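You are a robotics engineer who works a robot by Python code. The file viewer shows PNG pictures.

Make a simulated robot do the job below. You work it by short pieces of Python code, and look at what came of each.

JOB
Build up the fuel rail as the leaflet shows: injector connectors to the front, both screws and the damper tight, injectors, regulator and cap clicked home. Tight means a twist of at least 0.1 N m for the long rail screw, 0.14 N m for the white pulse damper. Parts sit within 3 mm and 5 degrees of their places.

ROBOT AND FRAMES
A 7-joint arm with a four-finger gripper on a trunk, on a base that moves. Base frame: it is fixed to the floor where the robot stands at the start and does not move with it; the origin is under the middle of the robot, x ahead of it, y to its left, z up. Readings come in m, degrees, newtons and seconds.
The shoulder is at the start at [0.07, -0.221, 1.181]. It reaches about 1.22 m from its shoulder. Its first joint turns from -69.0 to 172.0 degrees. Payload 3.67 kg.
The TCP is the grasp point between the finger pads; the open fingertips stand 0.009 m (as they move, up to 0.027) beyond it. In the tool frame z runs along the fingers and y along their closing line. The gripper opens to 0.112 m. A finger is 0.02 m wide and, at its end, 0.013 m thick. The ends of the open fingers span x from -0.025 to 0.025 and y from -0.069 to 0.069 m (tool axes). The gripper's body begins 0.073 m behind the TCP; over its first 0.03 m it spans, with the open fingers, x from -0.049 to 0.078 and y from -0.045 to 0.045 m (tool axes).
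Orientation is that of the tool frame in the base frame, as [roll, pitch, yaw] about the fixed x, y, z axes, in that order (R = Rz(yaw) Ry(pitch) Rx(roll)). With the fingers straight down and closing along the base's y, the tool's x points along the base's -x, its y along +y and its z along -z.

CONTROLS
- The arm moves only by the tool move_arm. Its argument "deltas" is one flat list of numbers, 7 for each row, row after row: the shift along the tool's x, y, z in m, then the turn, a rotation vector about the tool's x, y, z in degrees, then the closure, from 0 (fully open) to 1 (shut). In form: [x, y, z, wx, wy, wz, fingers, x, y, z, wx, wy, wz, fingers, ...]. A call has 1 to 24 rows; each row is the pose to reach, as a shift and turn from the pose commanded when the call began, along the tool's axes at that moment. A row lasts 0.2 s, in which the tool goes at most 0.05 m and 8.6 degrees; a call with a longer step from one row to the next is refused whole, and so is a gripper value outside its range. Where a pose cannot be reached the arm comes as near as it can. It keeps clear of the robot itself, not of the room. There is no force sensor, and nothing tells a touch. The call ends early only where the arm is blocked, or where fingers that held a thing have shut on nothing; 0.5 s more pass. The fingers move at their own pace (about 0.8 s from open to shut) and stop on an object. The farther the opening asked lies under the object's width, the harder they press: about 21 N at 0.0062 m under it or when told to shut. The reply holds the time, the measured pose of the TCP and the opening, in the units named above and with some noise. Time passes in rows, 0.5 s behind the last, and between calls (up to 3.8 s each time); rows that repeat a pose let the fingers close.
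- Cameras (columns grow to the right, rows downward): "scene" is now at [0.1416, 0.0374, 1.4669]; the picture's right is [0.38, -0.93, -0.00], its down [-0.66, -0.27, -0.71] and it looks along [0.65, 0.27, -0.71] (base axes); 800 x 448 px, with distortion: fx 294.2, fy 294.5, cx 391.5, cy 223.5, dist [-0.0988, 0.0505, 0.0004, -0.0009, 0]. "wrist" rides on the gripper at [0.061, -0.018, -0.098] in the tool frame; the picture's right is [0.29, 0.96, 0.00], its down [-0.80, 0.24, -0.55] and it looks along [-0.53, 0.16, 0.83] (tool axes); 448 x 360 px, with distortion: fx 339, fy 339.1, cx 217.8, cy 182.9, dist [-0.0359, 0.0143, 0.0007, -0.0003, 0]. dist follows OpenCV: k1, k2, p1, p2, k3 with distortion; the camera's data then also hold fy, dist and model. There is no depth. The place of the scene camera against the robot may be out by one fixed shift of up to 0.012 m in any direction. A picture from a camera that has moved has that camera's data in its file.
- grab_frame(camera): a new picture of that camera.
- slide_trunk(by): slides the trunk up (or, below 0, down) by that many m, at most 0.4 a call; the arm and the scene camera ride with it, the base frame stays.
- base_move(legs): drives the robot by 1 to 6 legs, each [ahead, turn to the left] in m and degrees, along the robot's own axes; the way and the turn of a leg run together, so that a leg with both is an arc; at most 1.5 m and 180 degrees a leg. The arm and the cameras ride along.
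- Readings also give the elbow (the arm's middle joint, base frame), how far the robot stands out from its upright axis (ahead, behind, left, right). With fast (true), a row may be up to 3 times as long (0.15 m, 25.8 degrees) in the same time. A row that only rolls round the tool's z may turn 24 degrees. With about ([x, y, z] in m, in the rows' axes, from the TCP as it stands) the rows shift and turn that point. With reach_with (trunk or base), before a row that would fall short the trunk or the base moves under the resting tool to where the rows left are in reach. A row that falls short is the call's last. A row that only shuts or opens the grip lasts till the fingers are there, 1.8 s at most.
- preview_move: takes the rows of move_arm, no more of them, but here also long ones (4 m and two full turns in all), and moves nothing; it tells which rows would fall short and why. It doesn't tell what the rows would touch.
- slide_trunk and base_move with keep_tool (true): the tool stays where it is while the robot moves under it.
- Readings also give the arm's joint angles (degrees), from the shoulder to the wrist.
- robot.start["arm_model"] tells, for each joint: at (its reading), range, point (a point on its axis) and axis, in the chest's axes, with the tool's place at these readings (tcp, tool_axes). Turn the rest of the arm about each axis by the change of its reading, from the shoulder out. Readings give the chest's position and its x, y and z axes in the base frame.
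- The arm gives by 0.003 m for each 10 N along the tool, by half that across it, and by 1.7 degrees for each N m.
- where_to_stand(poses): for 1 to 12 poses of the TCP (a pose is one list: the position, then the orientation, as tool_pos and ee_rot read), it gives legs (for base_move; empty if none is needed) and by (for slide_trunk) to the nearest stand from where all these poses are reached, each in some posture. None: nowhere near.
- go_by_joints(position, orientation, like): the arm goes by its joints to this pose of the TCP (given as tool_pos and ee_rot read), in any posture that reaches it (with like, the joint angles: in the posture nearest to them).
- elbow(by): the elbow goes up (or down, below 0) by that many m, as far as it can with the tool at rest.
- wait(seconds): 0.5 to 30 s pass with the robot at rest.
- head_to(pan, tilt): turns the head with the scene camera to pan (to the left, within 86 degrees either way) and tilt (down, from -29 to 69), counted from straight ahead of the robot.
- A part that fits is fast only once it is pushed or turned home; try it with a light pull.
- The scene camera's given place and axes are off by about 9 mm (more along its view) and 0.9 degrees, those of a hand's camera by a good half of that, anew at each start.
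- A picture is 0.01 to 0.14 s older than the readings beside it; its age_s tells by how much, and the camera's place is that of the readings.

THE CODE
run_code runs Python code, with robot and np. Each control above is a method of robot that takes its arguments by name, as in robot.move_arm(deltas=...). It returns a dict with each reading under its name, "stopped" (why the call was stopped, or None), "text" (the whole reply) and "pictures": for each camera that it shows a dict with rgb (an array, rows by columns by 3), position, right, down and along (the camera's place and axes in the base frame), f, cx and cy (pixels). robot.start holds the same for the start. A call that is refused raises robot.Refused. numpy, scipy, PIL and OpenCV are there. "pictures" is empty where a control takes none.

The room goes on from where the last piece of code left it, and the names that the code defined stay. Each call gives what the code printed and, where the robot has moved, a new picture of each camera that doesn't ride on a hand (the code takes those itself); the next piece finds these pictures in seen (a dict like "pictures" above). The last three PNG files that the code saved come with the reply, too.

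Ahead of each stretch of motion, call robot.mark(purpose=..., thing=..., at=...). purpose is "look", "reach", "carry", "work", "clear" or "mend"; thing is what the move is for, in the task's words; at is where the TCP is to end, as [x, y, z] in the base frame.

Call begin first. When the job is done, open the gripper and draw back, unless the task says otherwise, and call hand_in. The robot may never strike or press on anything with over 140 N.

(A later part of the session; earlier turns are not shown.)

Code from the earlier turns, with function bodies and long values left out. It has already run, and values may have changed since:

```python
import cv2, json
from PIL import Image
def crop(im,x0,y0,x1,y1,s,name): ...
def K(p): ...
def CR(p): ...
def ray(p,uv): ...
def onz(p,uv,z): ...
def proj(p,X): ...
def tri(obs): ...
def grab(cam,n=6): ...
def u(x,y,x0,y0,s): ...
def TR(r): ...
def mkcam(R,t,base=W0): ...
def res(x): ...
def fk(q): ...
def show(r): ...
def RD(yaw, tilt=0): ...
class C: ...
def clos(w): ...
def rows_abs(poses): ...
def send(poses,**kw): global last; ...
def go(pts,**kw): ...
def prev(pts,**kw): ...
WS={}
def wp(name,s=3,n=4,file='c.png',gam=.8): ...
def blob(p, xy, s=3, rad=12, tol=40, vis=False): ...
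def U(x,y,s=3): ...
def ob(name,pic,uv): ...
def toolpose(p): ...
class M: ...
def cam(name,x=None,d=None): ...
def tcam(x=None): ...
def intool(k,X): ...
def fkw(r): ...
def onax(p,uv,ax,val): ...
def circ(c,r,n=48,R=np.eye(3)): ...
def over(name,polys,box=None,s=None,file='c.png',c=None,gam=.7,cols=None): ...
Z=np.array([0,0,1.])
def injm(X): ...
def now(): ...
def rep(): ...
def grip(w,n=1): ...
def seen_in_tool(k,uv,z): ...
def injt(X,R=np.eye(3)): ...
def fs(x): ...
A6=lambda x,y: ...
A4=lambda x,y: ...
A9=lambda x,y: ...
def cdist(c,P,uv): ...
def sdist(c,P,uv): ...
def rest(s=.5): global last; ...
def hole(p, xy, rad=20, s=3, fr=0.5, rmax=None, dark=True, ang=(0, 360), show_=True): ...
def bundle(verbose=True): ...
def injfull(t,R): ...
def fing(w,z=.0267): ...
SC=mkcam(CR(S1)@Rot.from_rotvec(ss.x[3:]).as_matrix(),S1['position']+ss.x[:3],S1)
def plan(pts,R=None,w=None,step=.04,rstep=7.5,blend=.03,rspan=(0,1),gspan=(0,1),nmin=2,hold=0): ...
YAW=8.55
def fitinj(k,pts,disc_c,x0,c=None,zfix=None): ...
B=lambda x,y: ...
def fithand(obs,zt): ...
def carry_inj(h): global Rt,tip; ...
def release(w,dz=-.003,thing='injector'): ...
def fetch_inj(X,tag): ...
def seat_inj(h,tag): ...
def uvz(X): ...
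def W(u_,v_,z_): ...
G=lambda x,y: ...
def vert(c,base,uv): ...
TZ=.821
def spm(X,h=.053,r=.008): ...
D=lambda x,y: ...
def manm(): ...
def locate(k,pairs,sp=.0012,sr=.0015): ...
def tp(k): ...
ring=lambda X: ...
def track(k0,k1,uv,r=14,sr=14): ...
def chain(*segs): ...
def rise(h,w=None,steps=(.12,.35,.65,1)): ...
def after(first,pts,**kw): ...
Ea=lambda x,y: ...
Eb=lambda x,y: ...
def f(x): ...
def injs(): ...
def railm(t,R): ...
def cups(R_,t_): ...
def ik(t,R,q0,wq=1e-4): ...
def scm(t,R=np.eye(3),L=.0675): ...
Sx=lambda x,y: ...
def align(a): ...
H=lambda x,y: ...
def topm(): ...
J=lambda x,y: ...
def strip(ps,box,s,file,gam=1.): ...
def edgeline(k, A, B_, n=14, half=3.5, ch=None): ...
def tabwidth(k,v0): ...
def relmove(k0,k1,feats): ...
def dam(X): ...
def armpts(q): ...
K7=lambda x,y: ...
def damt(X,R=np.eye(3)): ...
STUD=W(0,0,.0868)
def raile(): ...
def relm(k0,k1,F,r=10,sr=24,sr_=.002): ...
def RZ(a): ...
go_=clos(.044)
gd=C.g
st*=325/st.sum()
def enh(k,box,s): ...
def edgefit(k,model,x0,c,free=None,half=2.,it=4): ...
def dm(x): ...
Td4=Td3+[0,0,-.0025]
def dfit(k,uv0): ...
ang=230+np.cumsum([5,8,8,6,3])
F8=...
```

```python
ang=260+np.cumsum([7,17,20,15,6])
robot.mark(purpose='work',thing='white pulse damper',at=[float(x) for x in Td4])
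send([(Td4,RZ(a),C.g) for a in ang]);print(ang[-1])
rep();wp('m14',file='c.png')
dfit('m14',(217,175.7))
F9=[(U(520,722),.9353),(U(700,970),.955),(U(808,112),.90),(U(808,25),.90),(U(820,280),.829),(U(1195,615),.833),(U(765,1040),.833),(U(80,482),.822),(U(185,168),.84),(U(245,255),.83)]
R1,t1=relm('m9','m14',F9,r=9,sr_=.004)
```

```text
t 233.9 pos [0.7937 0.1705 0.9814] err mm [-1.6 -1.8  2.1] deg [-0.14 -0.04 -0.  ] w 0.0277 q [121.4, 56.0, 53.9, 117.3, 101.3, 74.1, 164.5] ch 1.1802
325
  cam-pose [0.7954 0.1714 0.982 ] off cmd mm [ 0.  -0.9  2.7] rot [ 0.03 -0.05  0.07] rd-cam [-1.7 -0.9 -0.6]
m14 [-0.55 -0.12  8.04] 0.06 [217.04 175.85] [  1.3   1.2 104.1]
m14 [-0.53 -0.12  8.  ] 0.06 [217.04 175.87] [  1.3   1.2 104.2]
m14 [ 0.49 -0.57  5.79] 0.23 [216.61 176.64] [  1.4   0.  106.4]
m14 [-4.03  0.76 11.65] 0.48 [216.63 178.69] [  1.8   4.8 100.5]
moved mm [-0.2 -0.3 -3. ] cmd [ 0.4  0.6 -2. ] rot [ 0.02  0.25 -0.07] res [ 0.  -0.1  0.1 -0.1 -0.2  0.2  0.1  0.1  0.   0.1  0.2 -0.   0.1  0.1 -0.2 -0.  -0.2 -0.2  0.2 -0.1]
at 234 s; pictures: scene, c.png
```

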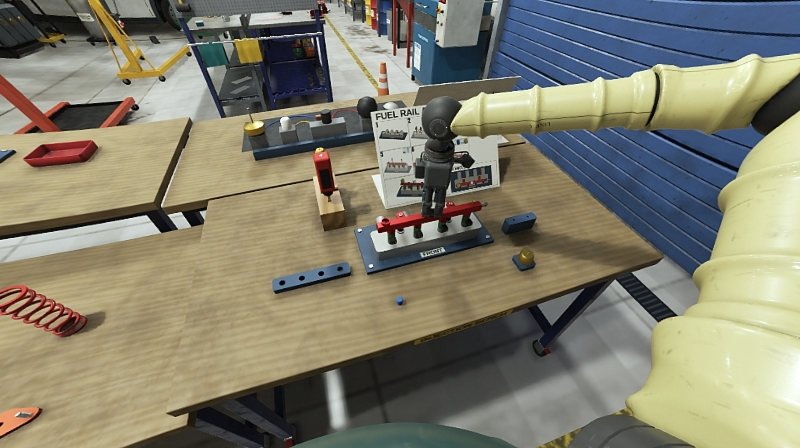

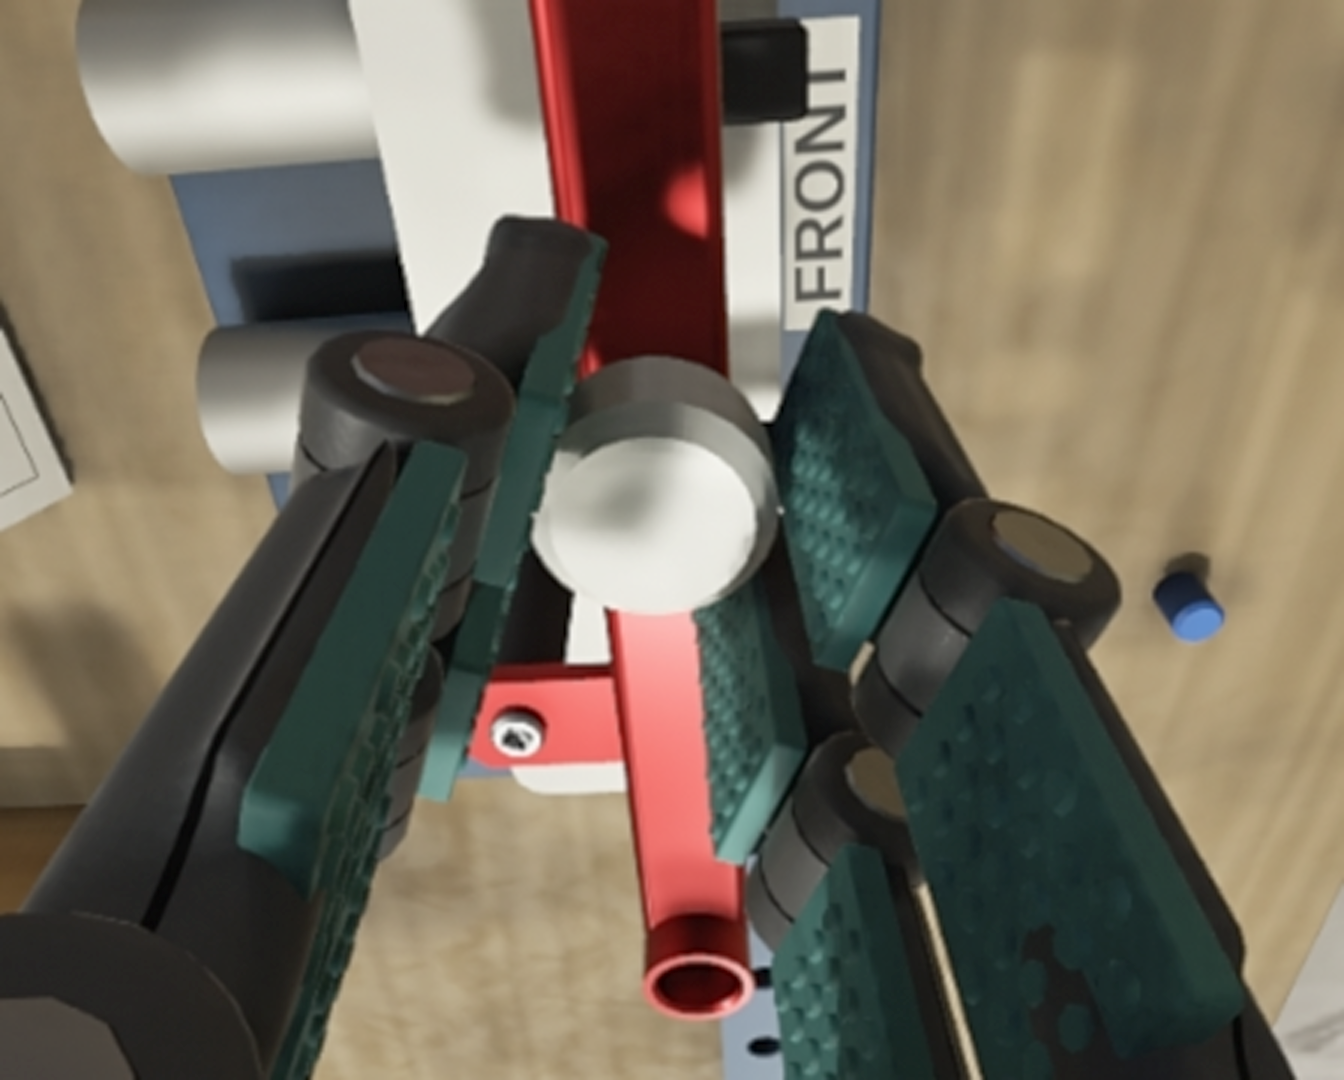

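```python
Tu3=Td4+[0,0,.0022]
robot.mark(purpose='work',thing='white pulse damper',at=[float(x) for x in Tu3+[0,0,-.003]])
send([(Tu3,C.R,go_)])
send([(Tu3,RZ(325-a),go_) for a in np.cumsum(st)]+[(Tu3,RZ(0),gd)])
rep();wp('m15',file=None)
R1,t1=relm('m10','m15',[(U(128,130),.9353),(U(790,110),.829),(U(845,195),.829),(U(42,102),.931),(U(655,65),.9),(U(700,715),.931),(U(710,865),.83),(U(25,660),.86)]);dfit('m15',(217,174))
ang=np.cumsum([6,14,20,22,22,22,22,20,16,10,6]);Td5=Tu3+[0,0,-.003]
send([(Td5,RZ(a),C.g) for a in ang]);print(ang[-1])
rep();wp('m16',file='c.png');dfit('m16',(217,175))
```

```text
t 234.5 pos [0.7946 0.1717 0.9808] err mm [-0.7 -0.6 -0.7] deg [-0.14 -0.04 -0.1 ] w 0.0439 q [121.4, 55.9, 53.8, 117.4, 101.3, 74.1, 164.6] ch 1.1802
t 239.0 pos [0.7961 0.1723 0.9813] err mm [ 0.8  0.  -0.2] deg [ 0.09 -0.02 -0.2 ] w 0.0281 q [110.4, 59.1, 67.8, 117.3, 97.1, 81.2, -159.0] ch 1.181
  cam-pose [0.7979 0.1725 0.9822] off cmd mm [2.6 0.2 0.7] rot [-0.09 -0.15 -0.19] rd-cam [-1.8 -0.2 -0.9]
moved mm [ 1.   1.1 -0.1] cmd [ 0.4  0.6 -1.8] rot [-0.07 -0.25 -0.33] res [-0.4  0.1  0.   0.3 -0.1  0.3 -0.1 -0.4  0.4  0.2  0.1 -2.2  1.8 -0.7 -0.  -0. ]
m15 [0.36 0.03 9.24] 0.15 [218.21 172.08] [  1.2   1.  102.9]
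m15 [ 1.63 -0.4   6.38] 0.48 [218.08 173.21] [  0.3  -0.1 105.8]
m15 [ 1.64 -0.42  6.36] 0.41 [218.02 173.2 ] [  0.4  -0.1 105.8]
m15 [ 0.61 -0.03  7.1 ] 0.55 [218.24 174.71] [  1.    0.8 105.1]
t 241.6 pos [0.7944 0.1707 0.9805] err mm [-0.9 -1.6  2. ] deg [-0.18  0.13  0.1 ] w 0.0277 q [115.6, 57.9, 61.4, 117.4, 98.9, 78.4, 20.3] ch 1.1802
180
  cam-pose [0.7941 0.1714 0.9818] off cmd mm [-1.3 -0.8  3.3] rot [-0.14  0.18  0.08] rd-cam [ 0.3 -0.7 -1.3]
m16 [-0.22  0.1   8.99] 0.02 [217.92 173.81] [ -0.4   0.7 103. ]
m16 [-0.24  0.11  9.03] 0.03 [217.93 173.82] [ -0.4   0.7 103. ]
m16 [-0.22  0.1   8.97] 0.02 [217.93 173.83] [ -0.4   0.7 103. ]
m16 [-0.29  0.12  9.09] 0.09 [217.93 173.83] [ -0.4   0.7 102.9]
at 242 s; pictures: scene, c.png
```

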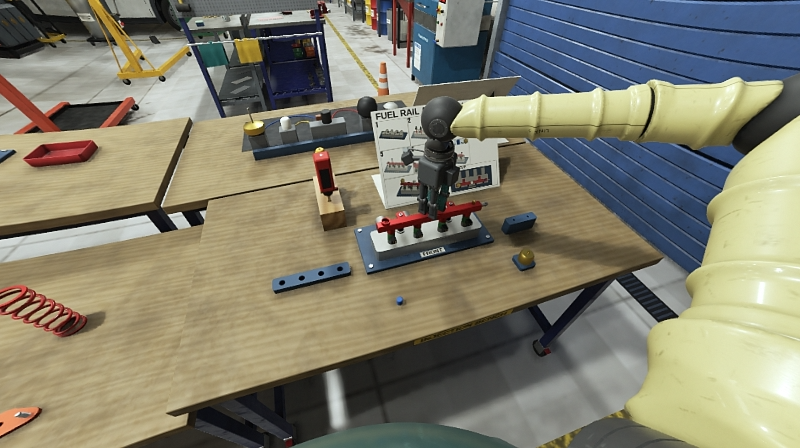

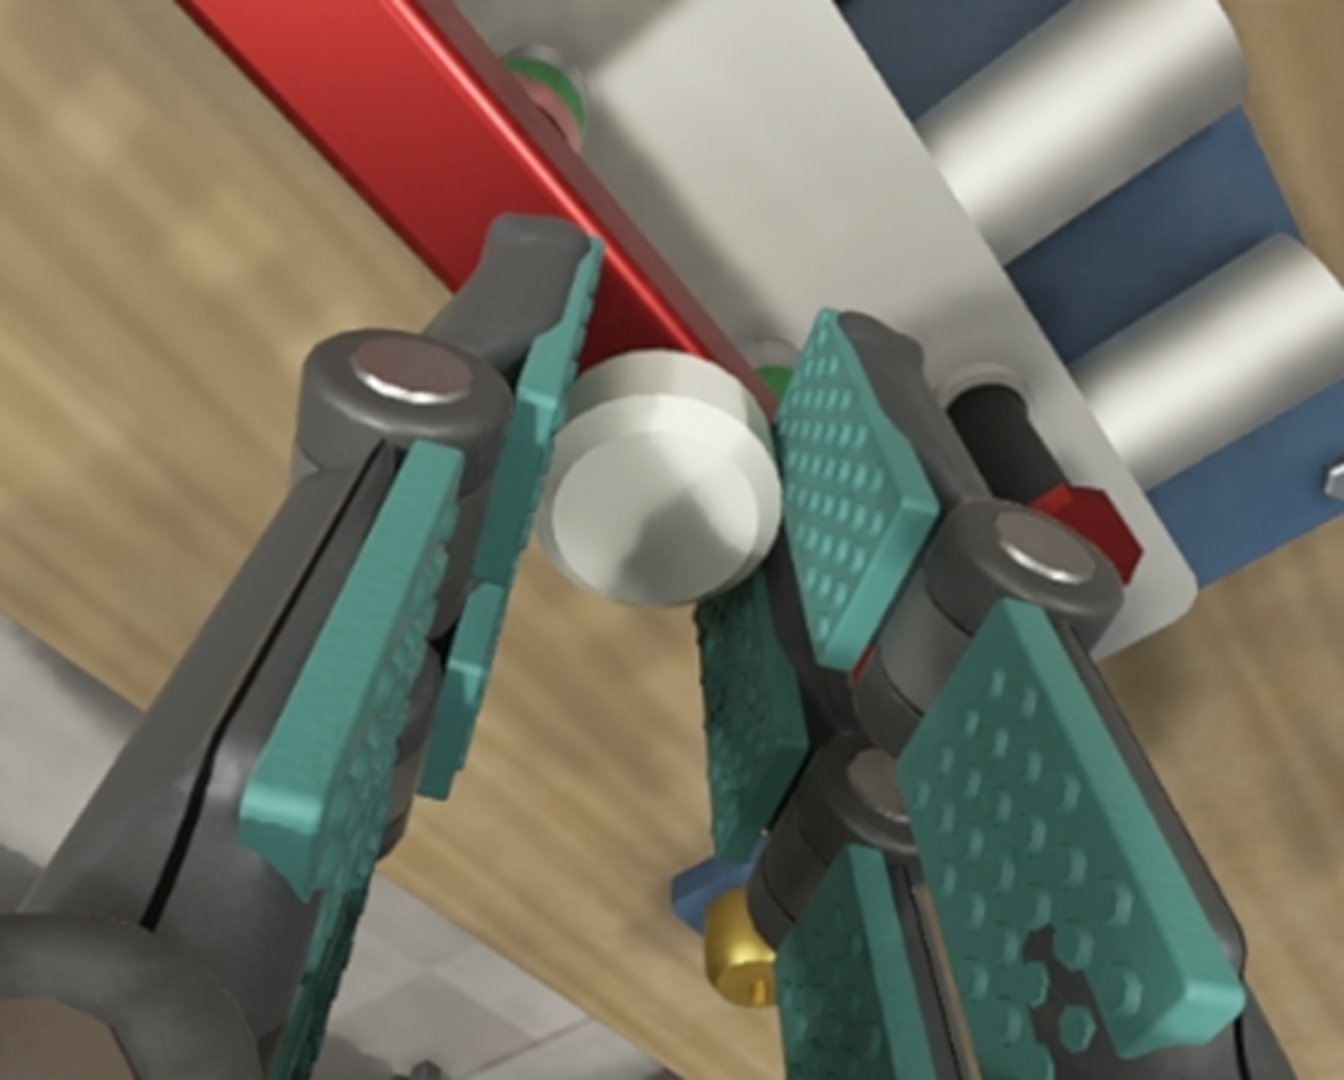

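```python
ang=180+np.cumsum([7,16,22,22,22,22,18,11,5])
robot.mark(purpose='work',thing='white pulse damper',at=[float(x) for x in Td5])
send([(Td5,RZ(a),C.g) for a in ang]);print(ang[-1])
rep();wp('m17',file='c.png')
R1,t1=relm('m9','m17',F9,r=9,sr_=.004);dfit('m17',(217.5,174))
```

```text
t 243.8 pos [0.7944 0.1712 0.9799] err mm [-0.9 -1.1  1.4] deg [0.01 0.13 0.  ] w 0.0277 q [120.9, 56.0, 54.2, 117.3, 101.0, 74.3, 164.6] ch 1.1797
325
  cam-pose [0.7955 0.1714 0.9816] off cmd mm [ 0.1 -0.8  3.1] rot [-0.15 -0.07 -0.  ] rd-cam [-1.1 -0.2 -1.7]
moved mm [ 0.1  0.2 -3.9] cmd [ 0.4  0.6 -2.8] rot [ 0.03  0.21 -0.06] res [-0.1 -0.   0.  -0.   0.1  0.3  0.  -0.1 -0.1  0.2  0.  -0.1  0.   0.   0.1  0.5 -0.2 -0.2  0.1 -0.2]
m17 [-0.12  0.01  8.63] 0.02 [217.75 174.06] [  1.5   1.7 102.3]
m17 [-0.1   0.    8.61] 0.02 [217.75 174.07] [  1.5   1.7 102.3]
m17 [-0.11  0.    8.61] 0.02 [217.74 174.08] [  1.5   1.7 102.3]
m17 [-3.18  0.54 10.78] 0.55 [216.7 178. ] [  2.1   4.8 100.1]
at 244 s; pictures: scene, c.png
```

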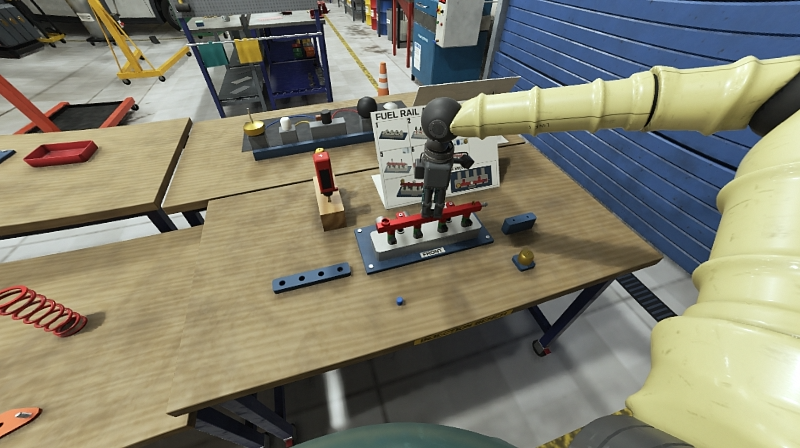

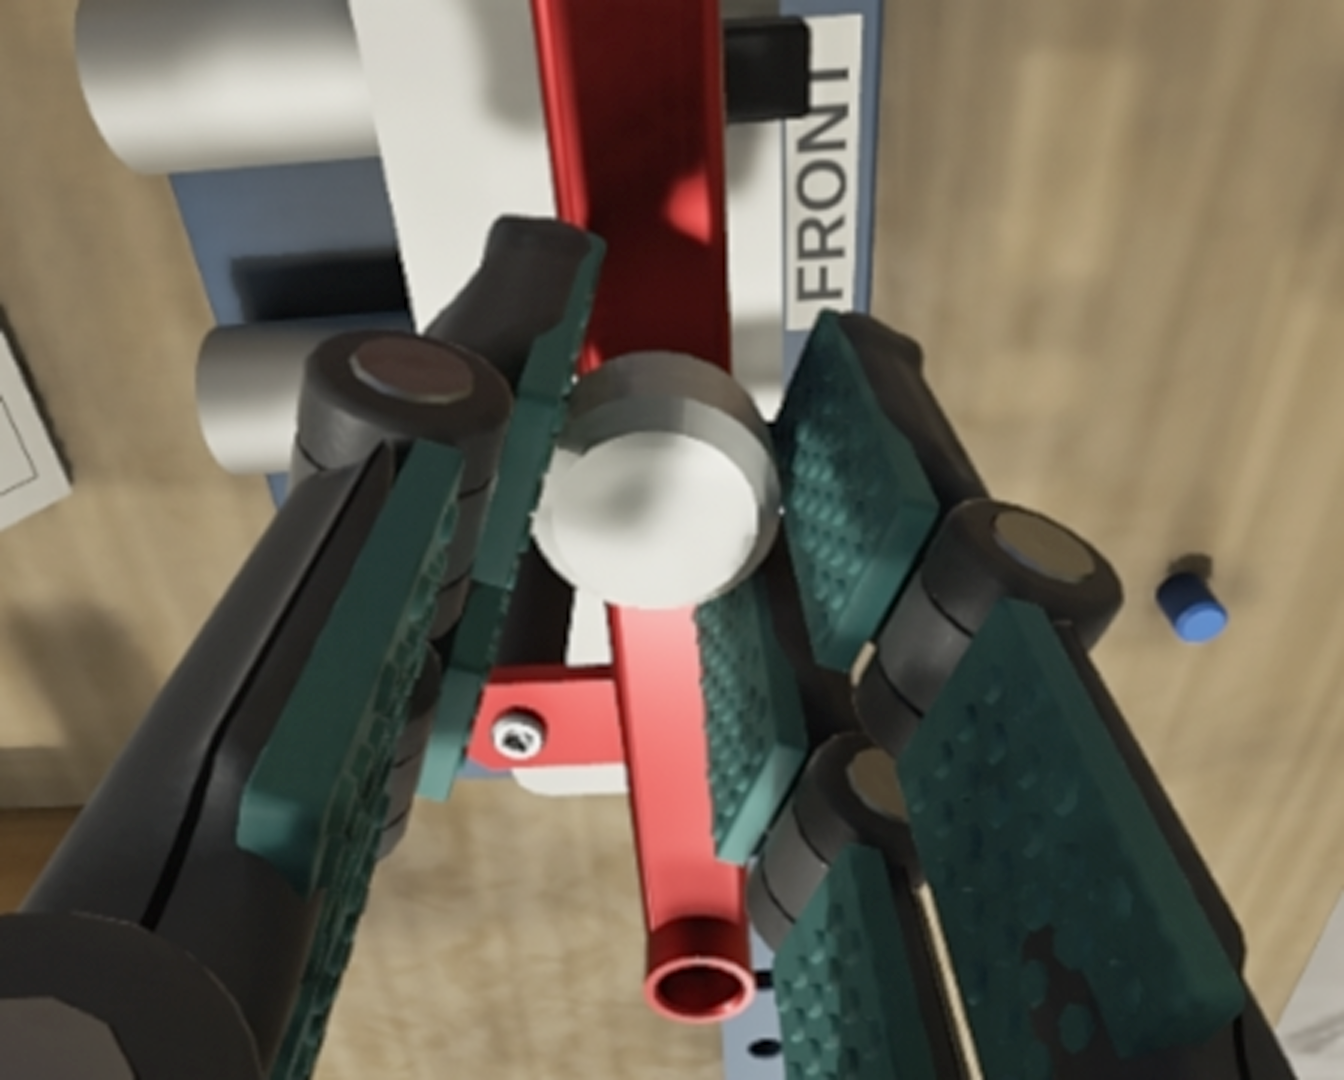

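```python
Tu4=Td5+[0,0,.002]
robot.mark(purpose='work',thing='white pulse damper',at=[float(x) for x in Tu4+[0,0,-.003]])
send([(Tu4,C.R,go_)])
send([(Tu4,RZ(325-a),go_) for a in np.cumsum(st)]+[(Tu4,RZ(0),gd)])
rep();wp('m18',file=None)
F10=[(U(128,130),.9353),(U(790,110),.829),(U(845,195),.829),(U(42,102),.931),(U(655,65),.9),(U(25,660),.86)]
R1,t1=relm('m10','m18',F10);dfit('m18',(218,172))
ang=np.cumsum([6,14,20,22,22,22,18,13,9,4]);Td6=Tu4+[0,0,-.0026]
send([(Td6,RZ(a),C.g) for a in ang]);print(ang[-1])
rep();wp('m19',file='c.png');dfit('m19',(218,174))
```

```text
t 244.4 pos [0.7949 0.1708 0.9805] err mm [-0.4 -1.5 -0. ] deg [0.01 0.13 0.  ] w 0.0435 q [121.0, 55.9, 54.2, 117.3, 101.1, 74.3, 164.6] ch 1.1796
t 248.8 pos [0.7948 0.1704 0.981 ] err mm [-0.5 -1.9  0.5] deg [-0.19 -0.01 -0.1 ] w 0.0287 q [110.6, 59.1, 67.5, 117.3, 97.1, 81.2, -159.1] ch 1.1796
  cam-pose [0.7969 0.1718 0.9826] off cmd mm [ 1.5 -0.5  2.1] rot [-0.29 -0.19  0.08] rd-cam [-2.1 -1.4 -1.6]
moved mm [ 0.7  0.9 -0.4] cmd [ 0.4  0.6 -2.8] rot [-0.17 -0.13 -0.2 ] res [-0.3  0.  -0.   0.  -0.1  0.   0.   0.   0.6 -0.   0.1 -0.1]
m18 [-0.09 -0.2  10.16] 0.01 [217.24 171.57] [  1.3   0.9 101.8]
m18 [ 1.28 -0.74  7.01] 0.45 [216.86 172.8 ] [  0.4  -0.3 104.9]
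m18 [ 1.33 -0.72  6.94] 0.41 [216.96 172.8 ] [  0.4  -0.3 105. ]
m18 [ 1.3  -0.76  6.97] 0.4 [216.82 172.8 ] [  0.4  -0.4 105. ]
t 251.2 pos [0.7946 0.1705 0.9805] err mm [-0.7 -1.8  2.6] deg [0.17 0.28 0.6 ] w 0.0278 q [114.6, 58.1, 62.3, 117.2, 98.7, 78.5, -10.4] ch 1.1798
150
  cam-pose [0.797  0.1717 0.9816] off cmd mm [ 1.7 -0.5  3.6] rot [0.04 0.3  0.66] rd-cam [-2.4 -1.2 -1.1]
m19 [-1.   -0.11  8.4 ] 0.19 [216.68 176.32] [  2.2  -0.1 103.3]
m19 [-1.   -0.11  8.41] 0.19 [216.69 176.3 ] [  2.2  -0.1 103.3]
m19 [-1.01 -0.11  8.42] 0.19 [216.69 176.31] [  2.2  -0.1 103.3]
m19 [-0.99 -0.12  8.39] 0.16 [216.69 176.3 ] [  2.2  -0.  103.4]
at 251 s; pictures: scene, c.png
```

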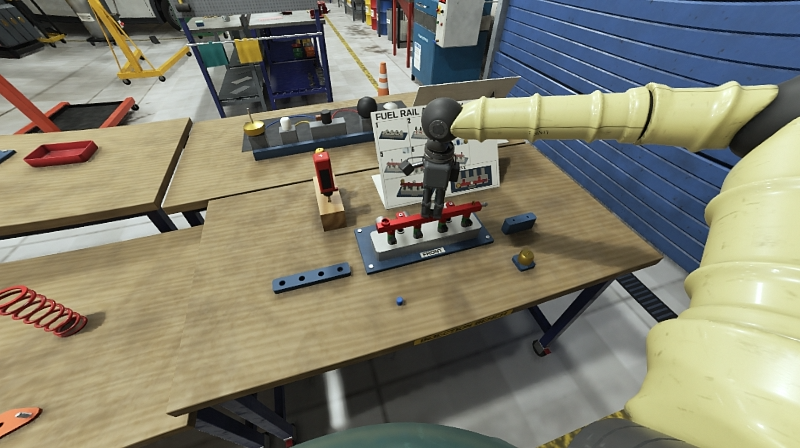

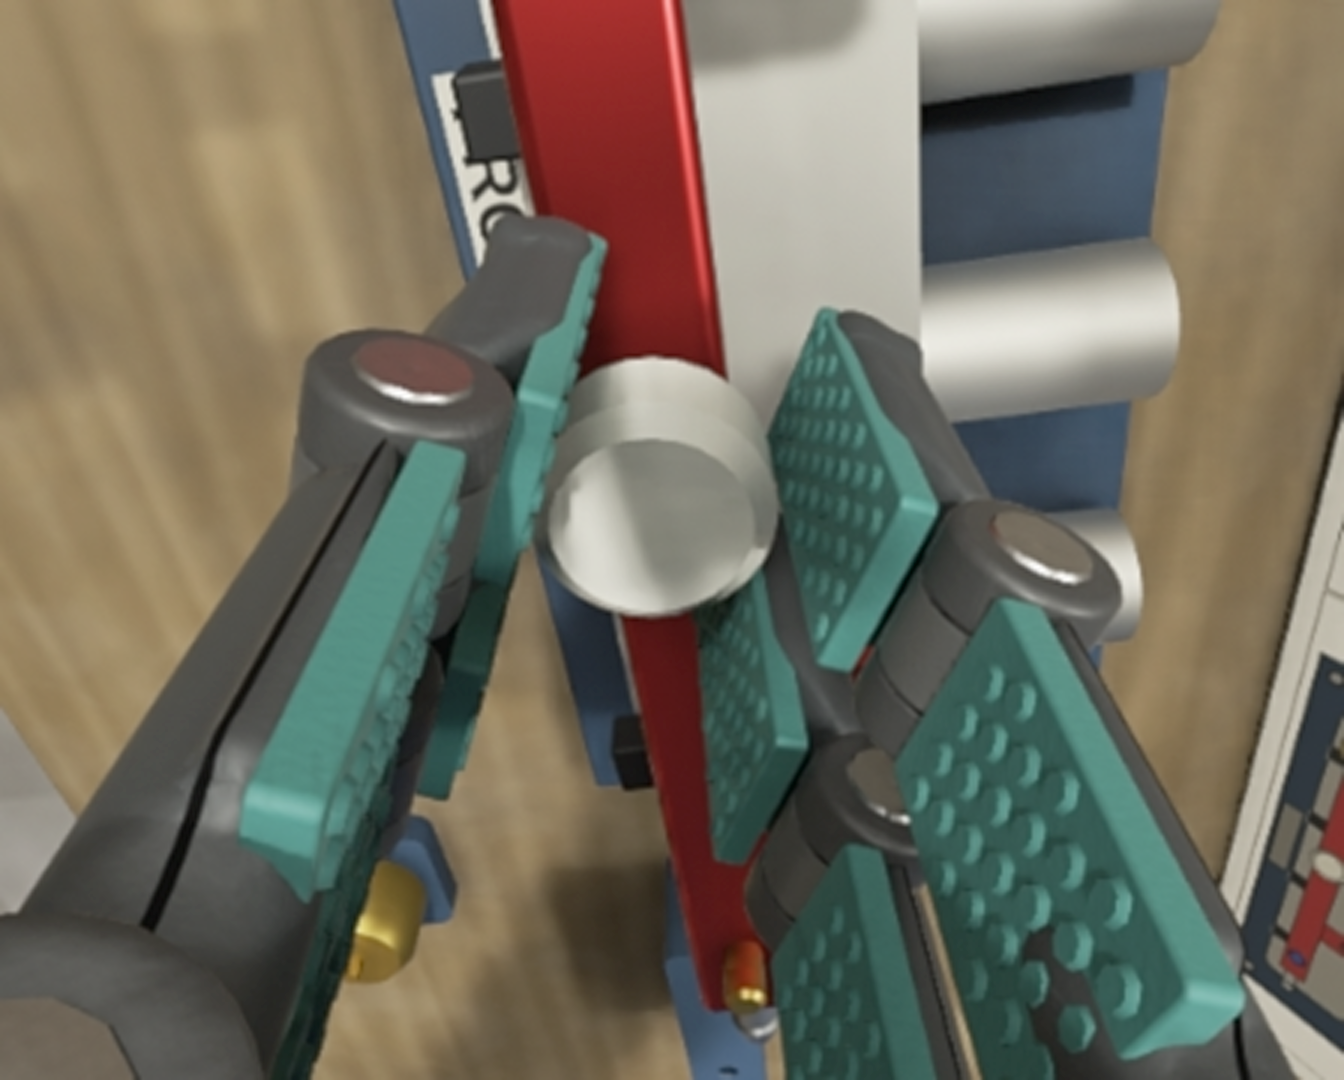

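```python
ang=150+np.cumsum([4,6,6,4])
robot.mark(purpose='work',thing='white pulse damper',at=[float(x) for x in Td6])
send([(Td6,RZ(a),C.g) for a in ang]);print(ang[-1])
rep();wp('m20',file='c.png');dfit('m20',(216.7,176.3))
```

```text
t 252.3 pos [0.7947 0.1706 0.9801] err mm [-0.6 -1.7  2.2] deg [0.1  0.01 0.5 ] w 0.0278 q [114.8, 58.0, 62.1, 117.3, 98.6, 78.3, 10.0] ch 1.1793
170
  cam-pose [0.7964 0.1717 0.9786] off cmd mm [ 1.1 -0.6  0.7] rot [0.   0.15 0.35] rd-cam [-1.7 -1.1  1.5]
m20 [-1.07 -0.08  7.87] 0.01 [216.69 177.29] [  1.3   0.2 101. ]
m20 [-1.06 -0.09  7.87] 0.02 [216.7  177.29] [  1.3   0.2 101. ]
m20 [-1.06 -0.09  7.86] 0.01 [216.7  177.29] [  1.3   0.2 101. ]
m20 [-1.04 -0.09  7.84] 0.05 [216.7  177.27] [  1.3   0.2 101. ]
at 252 s; pictures: scene, c.png
```

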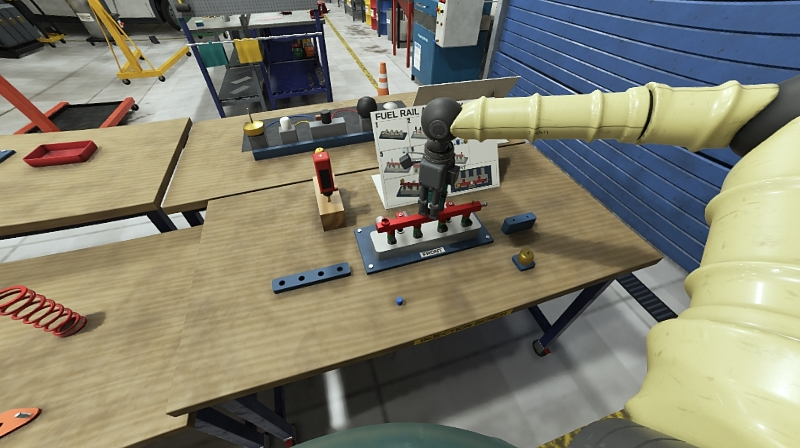

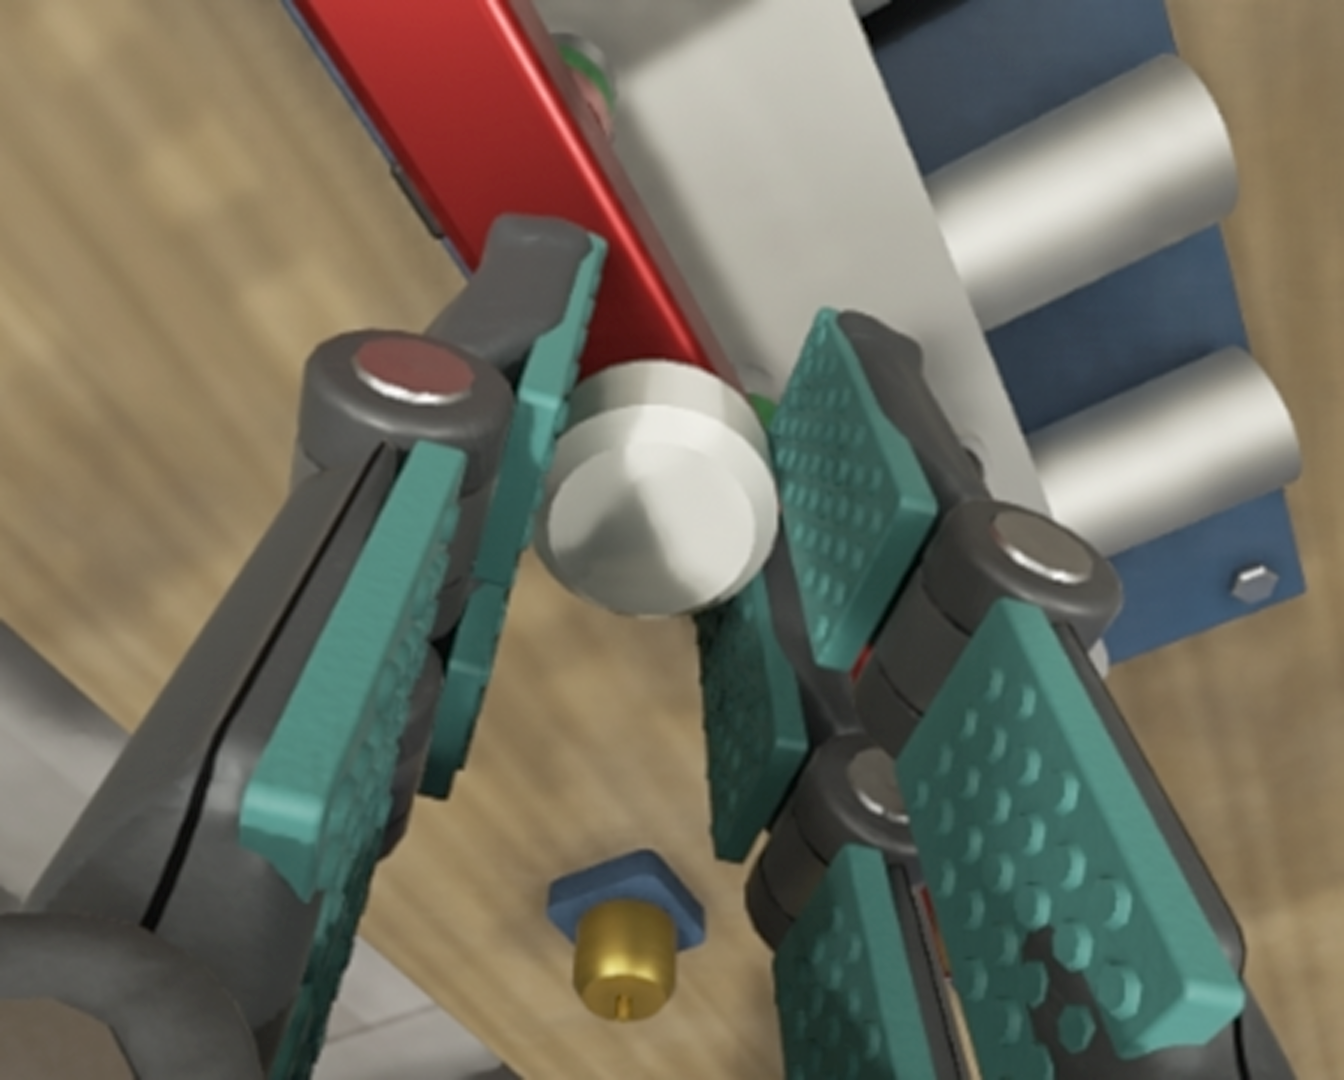

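```python
wp('m20',n=8,file=None)
robot.mark(purpose='clear',thing='white pulse damper',at=[float(x) for x in C.t+[0,0,.05]])
send([(C.t,C.R,clos(.044))])
rep();wp('m21',n=8,file='c.png')
F20=[(U(1255,583),.836),(U(1300,590),.829),(U(1218,228),.84),(U(1030,438),.86),(U(985,325),.86),(U(650,858),.83),(U(555,895),.83),(U(622,1005),.87),(U(585,65),.88),(U(400,170),.9),(U(440,235),.9),(U(1170,58),.86)]
R1,t1=relm('m20','m21',F20,r=9,sr_=.01)
```

```text
t 253.1 pos [0.795  0.1716 0.9786] err mm [-0.3 -0.7  0.7] deg [ 0.03  0.07 -0.2 ] w 0.0434 q [114.7, 58.0, 62.0, 117.4, 98.6, 78.2, 10.6] ch 1.1792
  cam-pose [0.7958 0.174  0.9804] off cmd mm [0.5 1.7 2.4] rot [ 0.14  0.28 -0.03] rd-cam [-0.8 -2.4 -1.8]
moved mm [ 0.5  0.5 -1.3] cmd [0. 0. 0.] rot [ 0.13  0.25 -0.55] res [ 0.3  0.1  0.4  0.1 -0.2 -0.7  0.7  4.2 -0.5 -0.4 -0.4 -0.1 -0.4  0.2 -0.7 -0.2 -0.1 -0.3  1.   2.9  5.9  9.2 -0.2 -1.3]
at 253 s; pictures: scene, c.png
```

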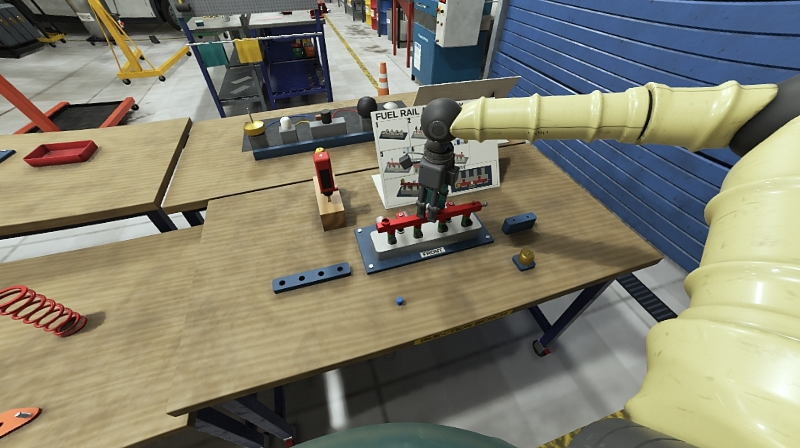

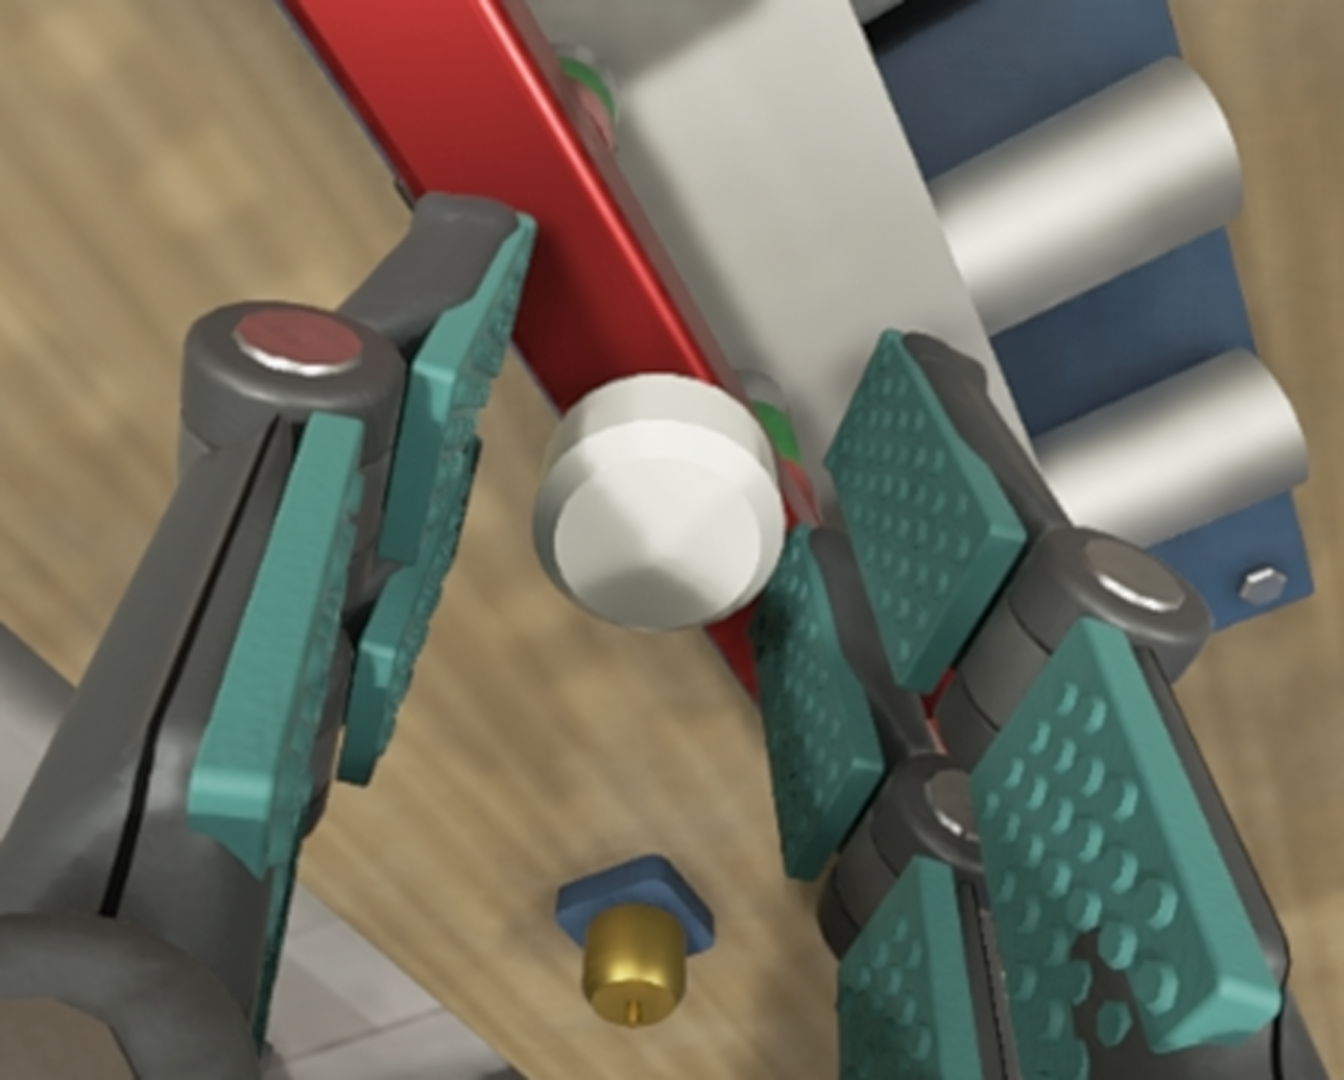

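```python
sc=grab('scene',8);SCp=dict(SC);SCp['rgb']=sc['rgb']
def tile(items,r=24,s=9,file='c.png',gam=.8):
    out=[]
    for p,uv in items:
        im=(WS[p] if isinstance(p,str) else p)['rgb'];x0,y0=int(round(uv[0]))-r,int(round(uv[1]))-r
        im=np.pad(im,((60,60),(60,60),(0,0)));out.append(cv2.resize(im[y0+60:y0+60+2*r,x0+60:x0+60+2*r],None,fx=s,fy=s,interpolation=cv2.INTER_CUBIC));print(p if isinstance(p,str) else 'scene',x0,y0)
    Image.fromarray((255*(np.hstack(out)/255.)**gam).astype(np.uint8)).save(file)
tile([('m8',U(638,785)),('m13',U(533,782)),('m9',U(1190,602)),(SCp,(400,301))],r=18,s=10)
tile([('m20',U(625,940)),('m19',U(390,905)),(SCp,(525,259))],r=36,s=7,file='d.png')
print(tri([(cam('m8'),U(638,797)),(cam('m13'),U(532,796)),(cam('m9'),U(1197,615))]))
print([(k,proj(cam(k),[.68,-.08,.85])[0].round()) for k in WS if (lambda q:0<q[0]<448 and 0<q[1]<360)(proj(cam(k),[.68,-.08,.85])[0]) and (np.array([.68,-.08,.85])-cam(k)['position'])@cam(k)['along']>0])
```

```text
m8 194 243
m13 159 242
m9 378 182
scene 382 283
m20 172 277
m19 94 265
scene 489 223
(array([0.6244, 0.2819, 0.8335]), [array([0.3, 0.2]), array([-0.2, -0.1]), array([-0.1, -0.1])])
[('r5', array([ 11., 260.])), ('m11', array([ 49., 284.])), ('m16', array([246., 322.])), ('m19', array([111., 309.])), ('m20', array([200., 326.])), ('m21', array([202., 327.]))]
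at 253 s; pictures: c.png, d.png
```

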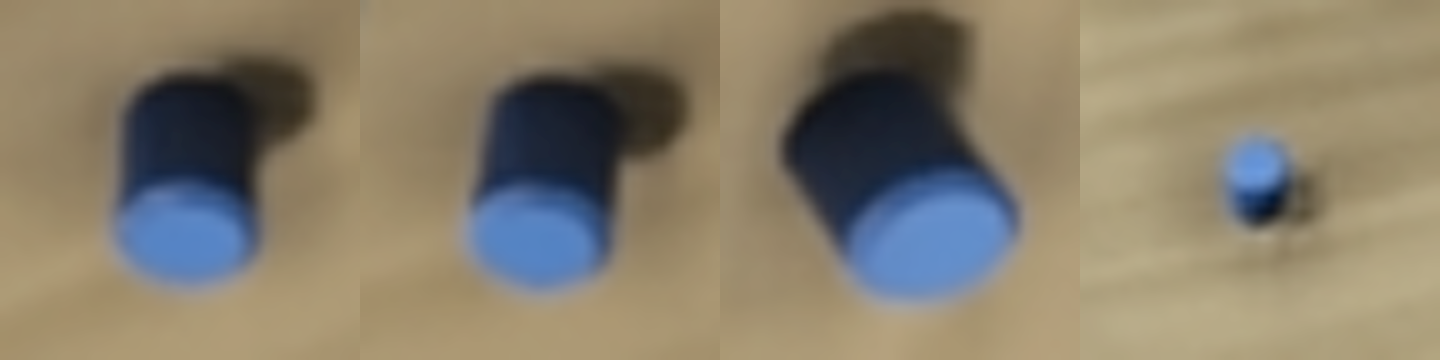

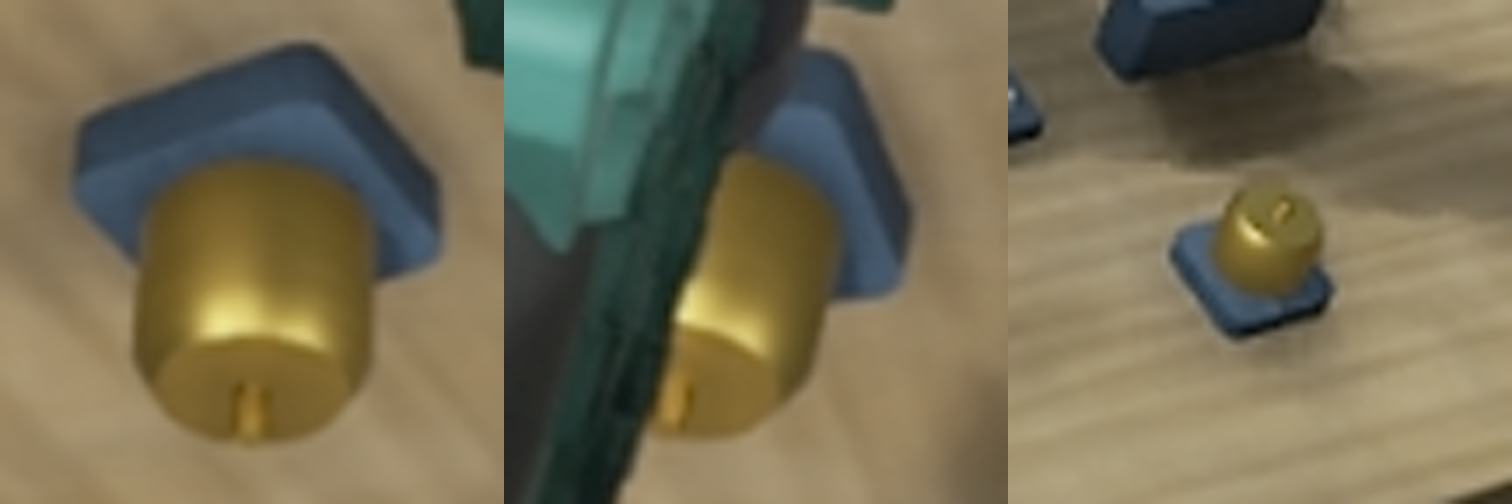

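```python
ct,e=tri([(cam('m8'),u(186,242,194,243,10)),(cam('m13'),u(538-360,244,159,242,10)),(cam('m9'),u(934-720,249,378,182,10)),(SC,u(1256-1080,158,382,283,10))]);print(ct,e)
cb=onz(cam('m9'),u(858-720,135,378,182,10),TZ);print(cb,onz(cam('m8'),u(188,120,194,243,10),TZ),vert(cam('m9'),cb,u(934-720,249,378,182,10)))
rt,e=tri([(cam('m20'),u(251,390,172,277,7)),(cam('m19'),u(680-504,378,94,265,7)),(SC,u(1277-1008,216,489,223,7))]);print(rt,e)
print('nipple',vert(cam('m20'),rt,u(250,437,172,277,7)))
def capm(top,h=.016,r=.007,R=np.eye(3),sg=-1): return [circ(top,r-.001,R=R),circ(top+sg*R@Z*.0015,r,R=R),circ(top+sg*R@Z*h,r,R=R)]
def regm(top,R=np.eye(3),sg=-1,r=.018,h=.028): return [circ(top,r-.003,R=R),circ(top+sg*R@Z*.004,r,R=R),circ(top+sg*R@Z*h,r,R=R),circ(top-sg*R@Z*.009,.002,R=R)]
over('m9',capm(np.r_[cb[:2],TZ+.016]),box=(378,182,414,218),s=20)
over('m20',regm(rt),box=(172,277,244,349),s=12,file='d.png')
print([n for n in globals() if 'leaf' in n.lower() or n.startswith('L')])
```

```text
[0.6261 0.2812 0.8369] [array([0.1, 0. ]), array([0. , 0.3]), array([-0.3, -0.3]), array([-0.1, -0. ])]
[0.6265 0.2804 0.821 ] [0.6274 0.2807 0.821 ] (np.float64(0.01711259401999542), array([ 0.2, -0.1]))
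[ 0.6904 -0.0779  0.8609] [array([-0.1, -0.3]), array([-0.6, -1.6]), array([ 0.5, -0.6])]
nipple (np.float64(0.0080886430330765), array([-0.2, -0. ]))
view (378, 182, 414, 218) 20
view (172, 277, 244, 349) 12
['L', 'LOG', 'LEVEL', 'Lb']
at 253 s; pictures: c.png, d.png
```

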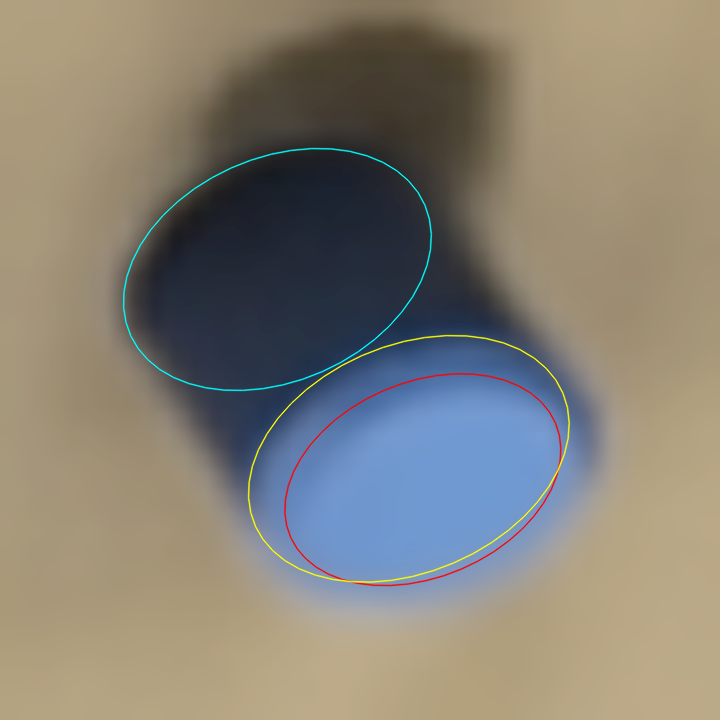

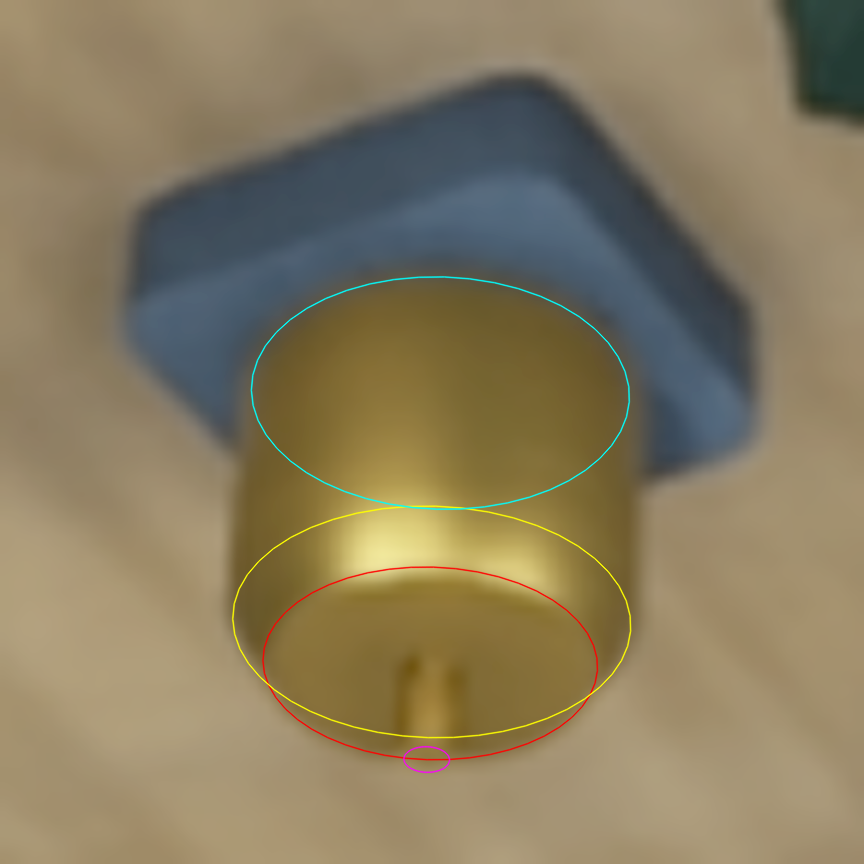

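```python
CAP=np.array([.6266,.2808,TZ]);yc=YAW-90
hov=CAP+[0,0,.0265+.004+.035]
rows=plan([C.t+[0,0,.055],np.r_[CAP[:2]+[.03,-.02],C.t[2]+.03],np.r_[CAP[:2],hov[2]+.05],hov],R=RD(yc),w=.04,step=.04,blend=.03,rspan=(.1,.92),gspan=(.3,.8))
print(len(rows));print(np.array([uvz(r[0]) for r in rows]).round(3))
pv=robot.preview_move(deltas=rows_abs(rows+[(CAP+[0,0,.03],RD(yc),C.g)]))['text'];print(pv[:400])
if 'fall short:' not in pv:
    robot.mark(purpose='reach',thing='blue valve cap',at=[float(x) for x in CAP+[0,0,.0305]])
    send(rows);rep();wp('c1',file=None);over('c1',capm(CAP+[0,0,.017],h=.017,r=.0075),s=3)
```

```text
14
[[ 0.001  0.002  0.111]
 [ 0.001  0.002  0.121]
 [ 0.001  0.002  0.139]
 [-0.01   0.011  0.158]
 [-0.034  0.032  0.156]
 [-0.062  0.057  0.15 ]
 [-0.092  0.082  0.144]
 [-0.12   0.107  0.133]
 [-0.136  0.122  0.103]
 [-0.146  0.13   0.073]
 [-0.149  0.134  0.048]
 [-0.15   0.134  0.03 ]
 [-0.15   0.134  0.02 ]
 [-0.15   0.134  0.017]]
every row is in reach
t 256.3 pos [0.6271 0.2811 0.8863] err mm [ 0.5  0.3 -0.2] deg [-0.01  0.1   0.15] w 0.0405 q [107.2, 49.3, 60.1, 136.5, 85.7, 70.6, -6.5] ch 1.1798
  cam-pose [0.6258 0.2831 0.8884] off cmd mm [-0.8  2.3  1.9] rot [-0.14  0.19  0.19] rd-cam [ 1.3 -2.  -2.1]
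view (0, 0, 448, 360) 3
at 256 s; pictures: scene, c.png
```

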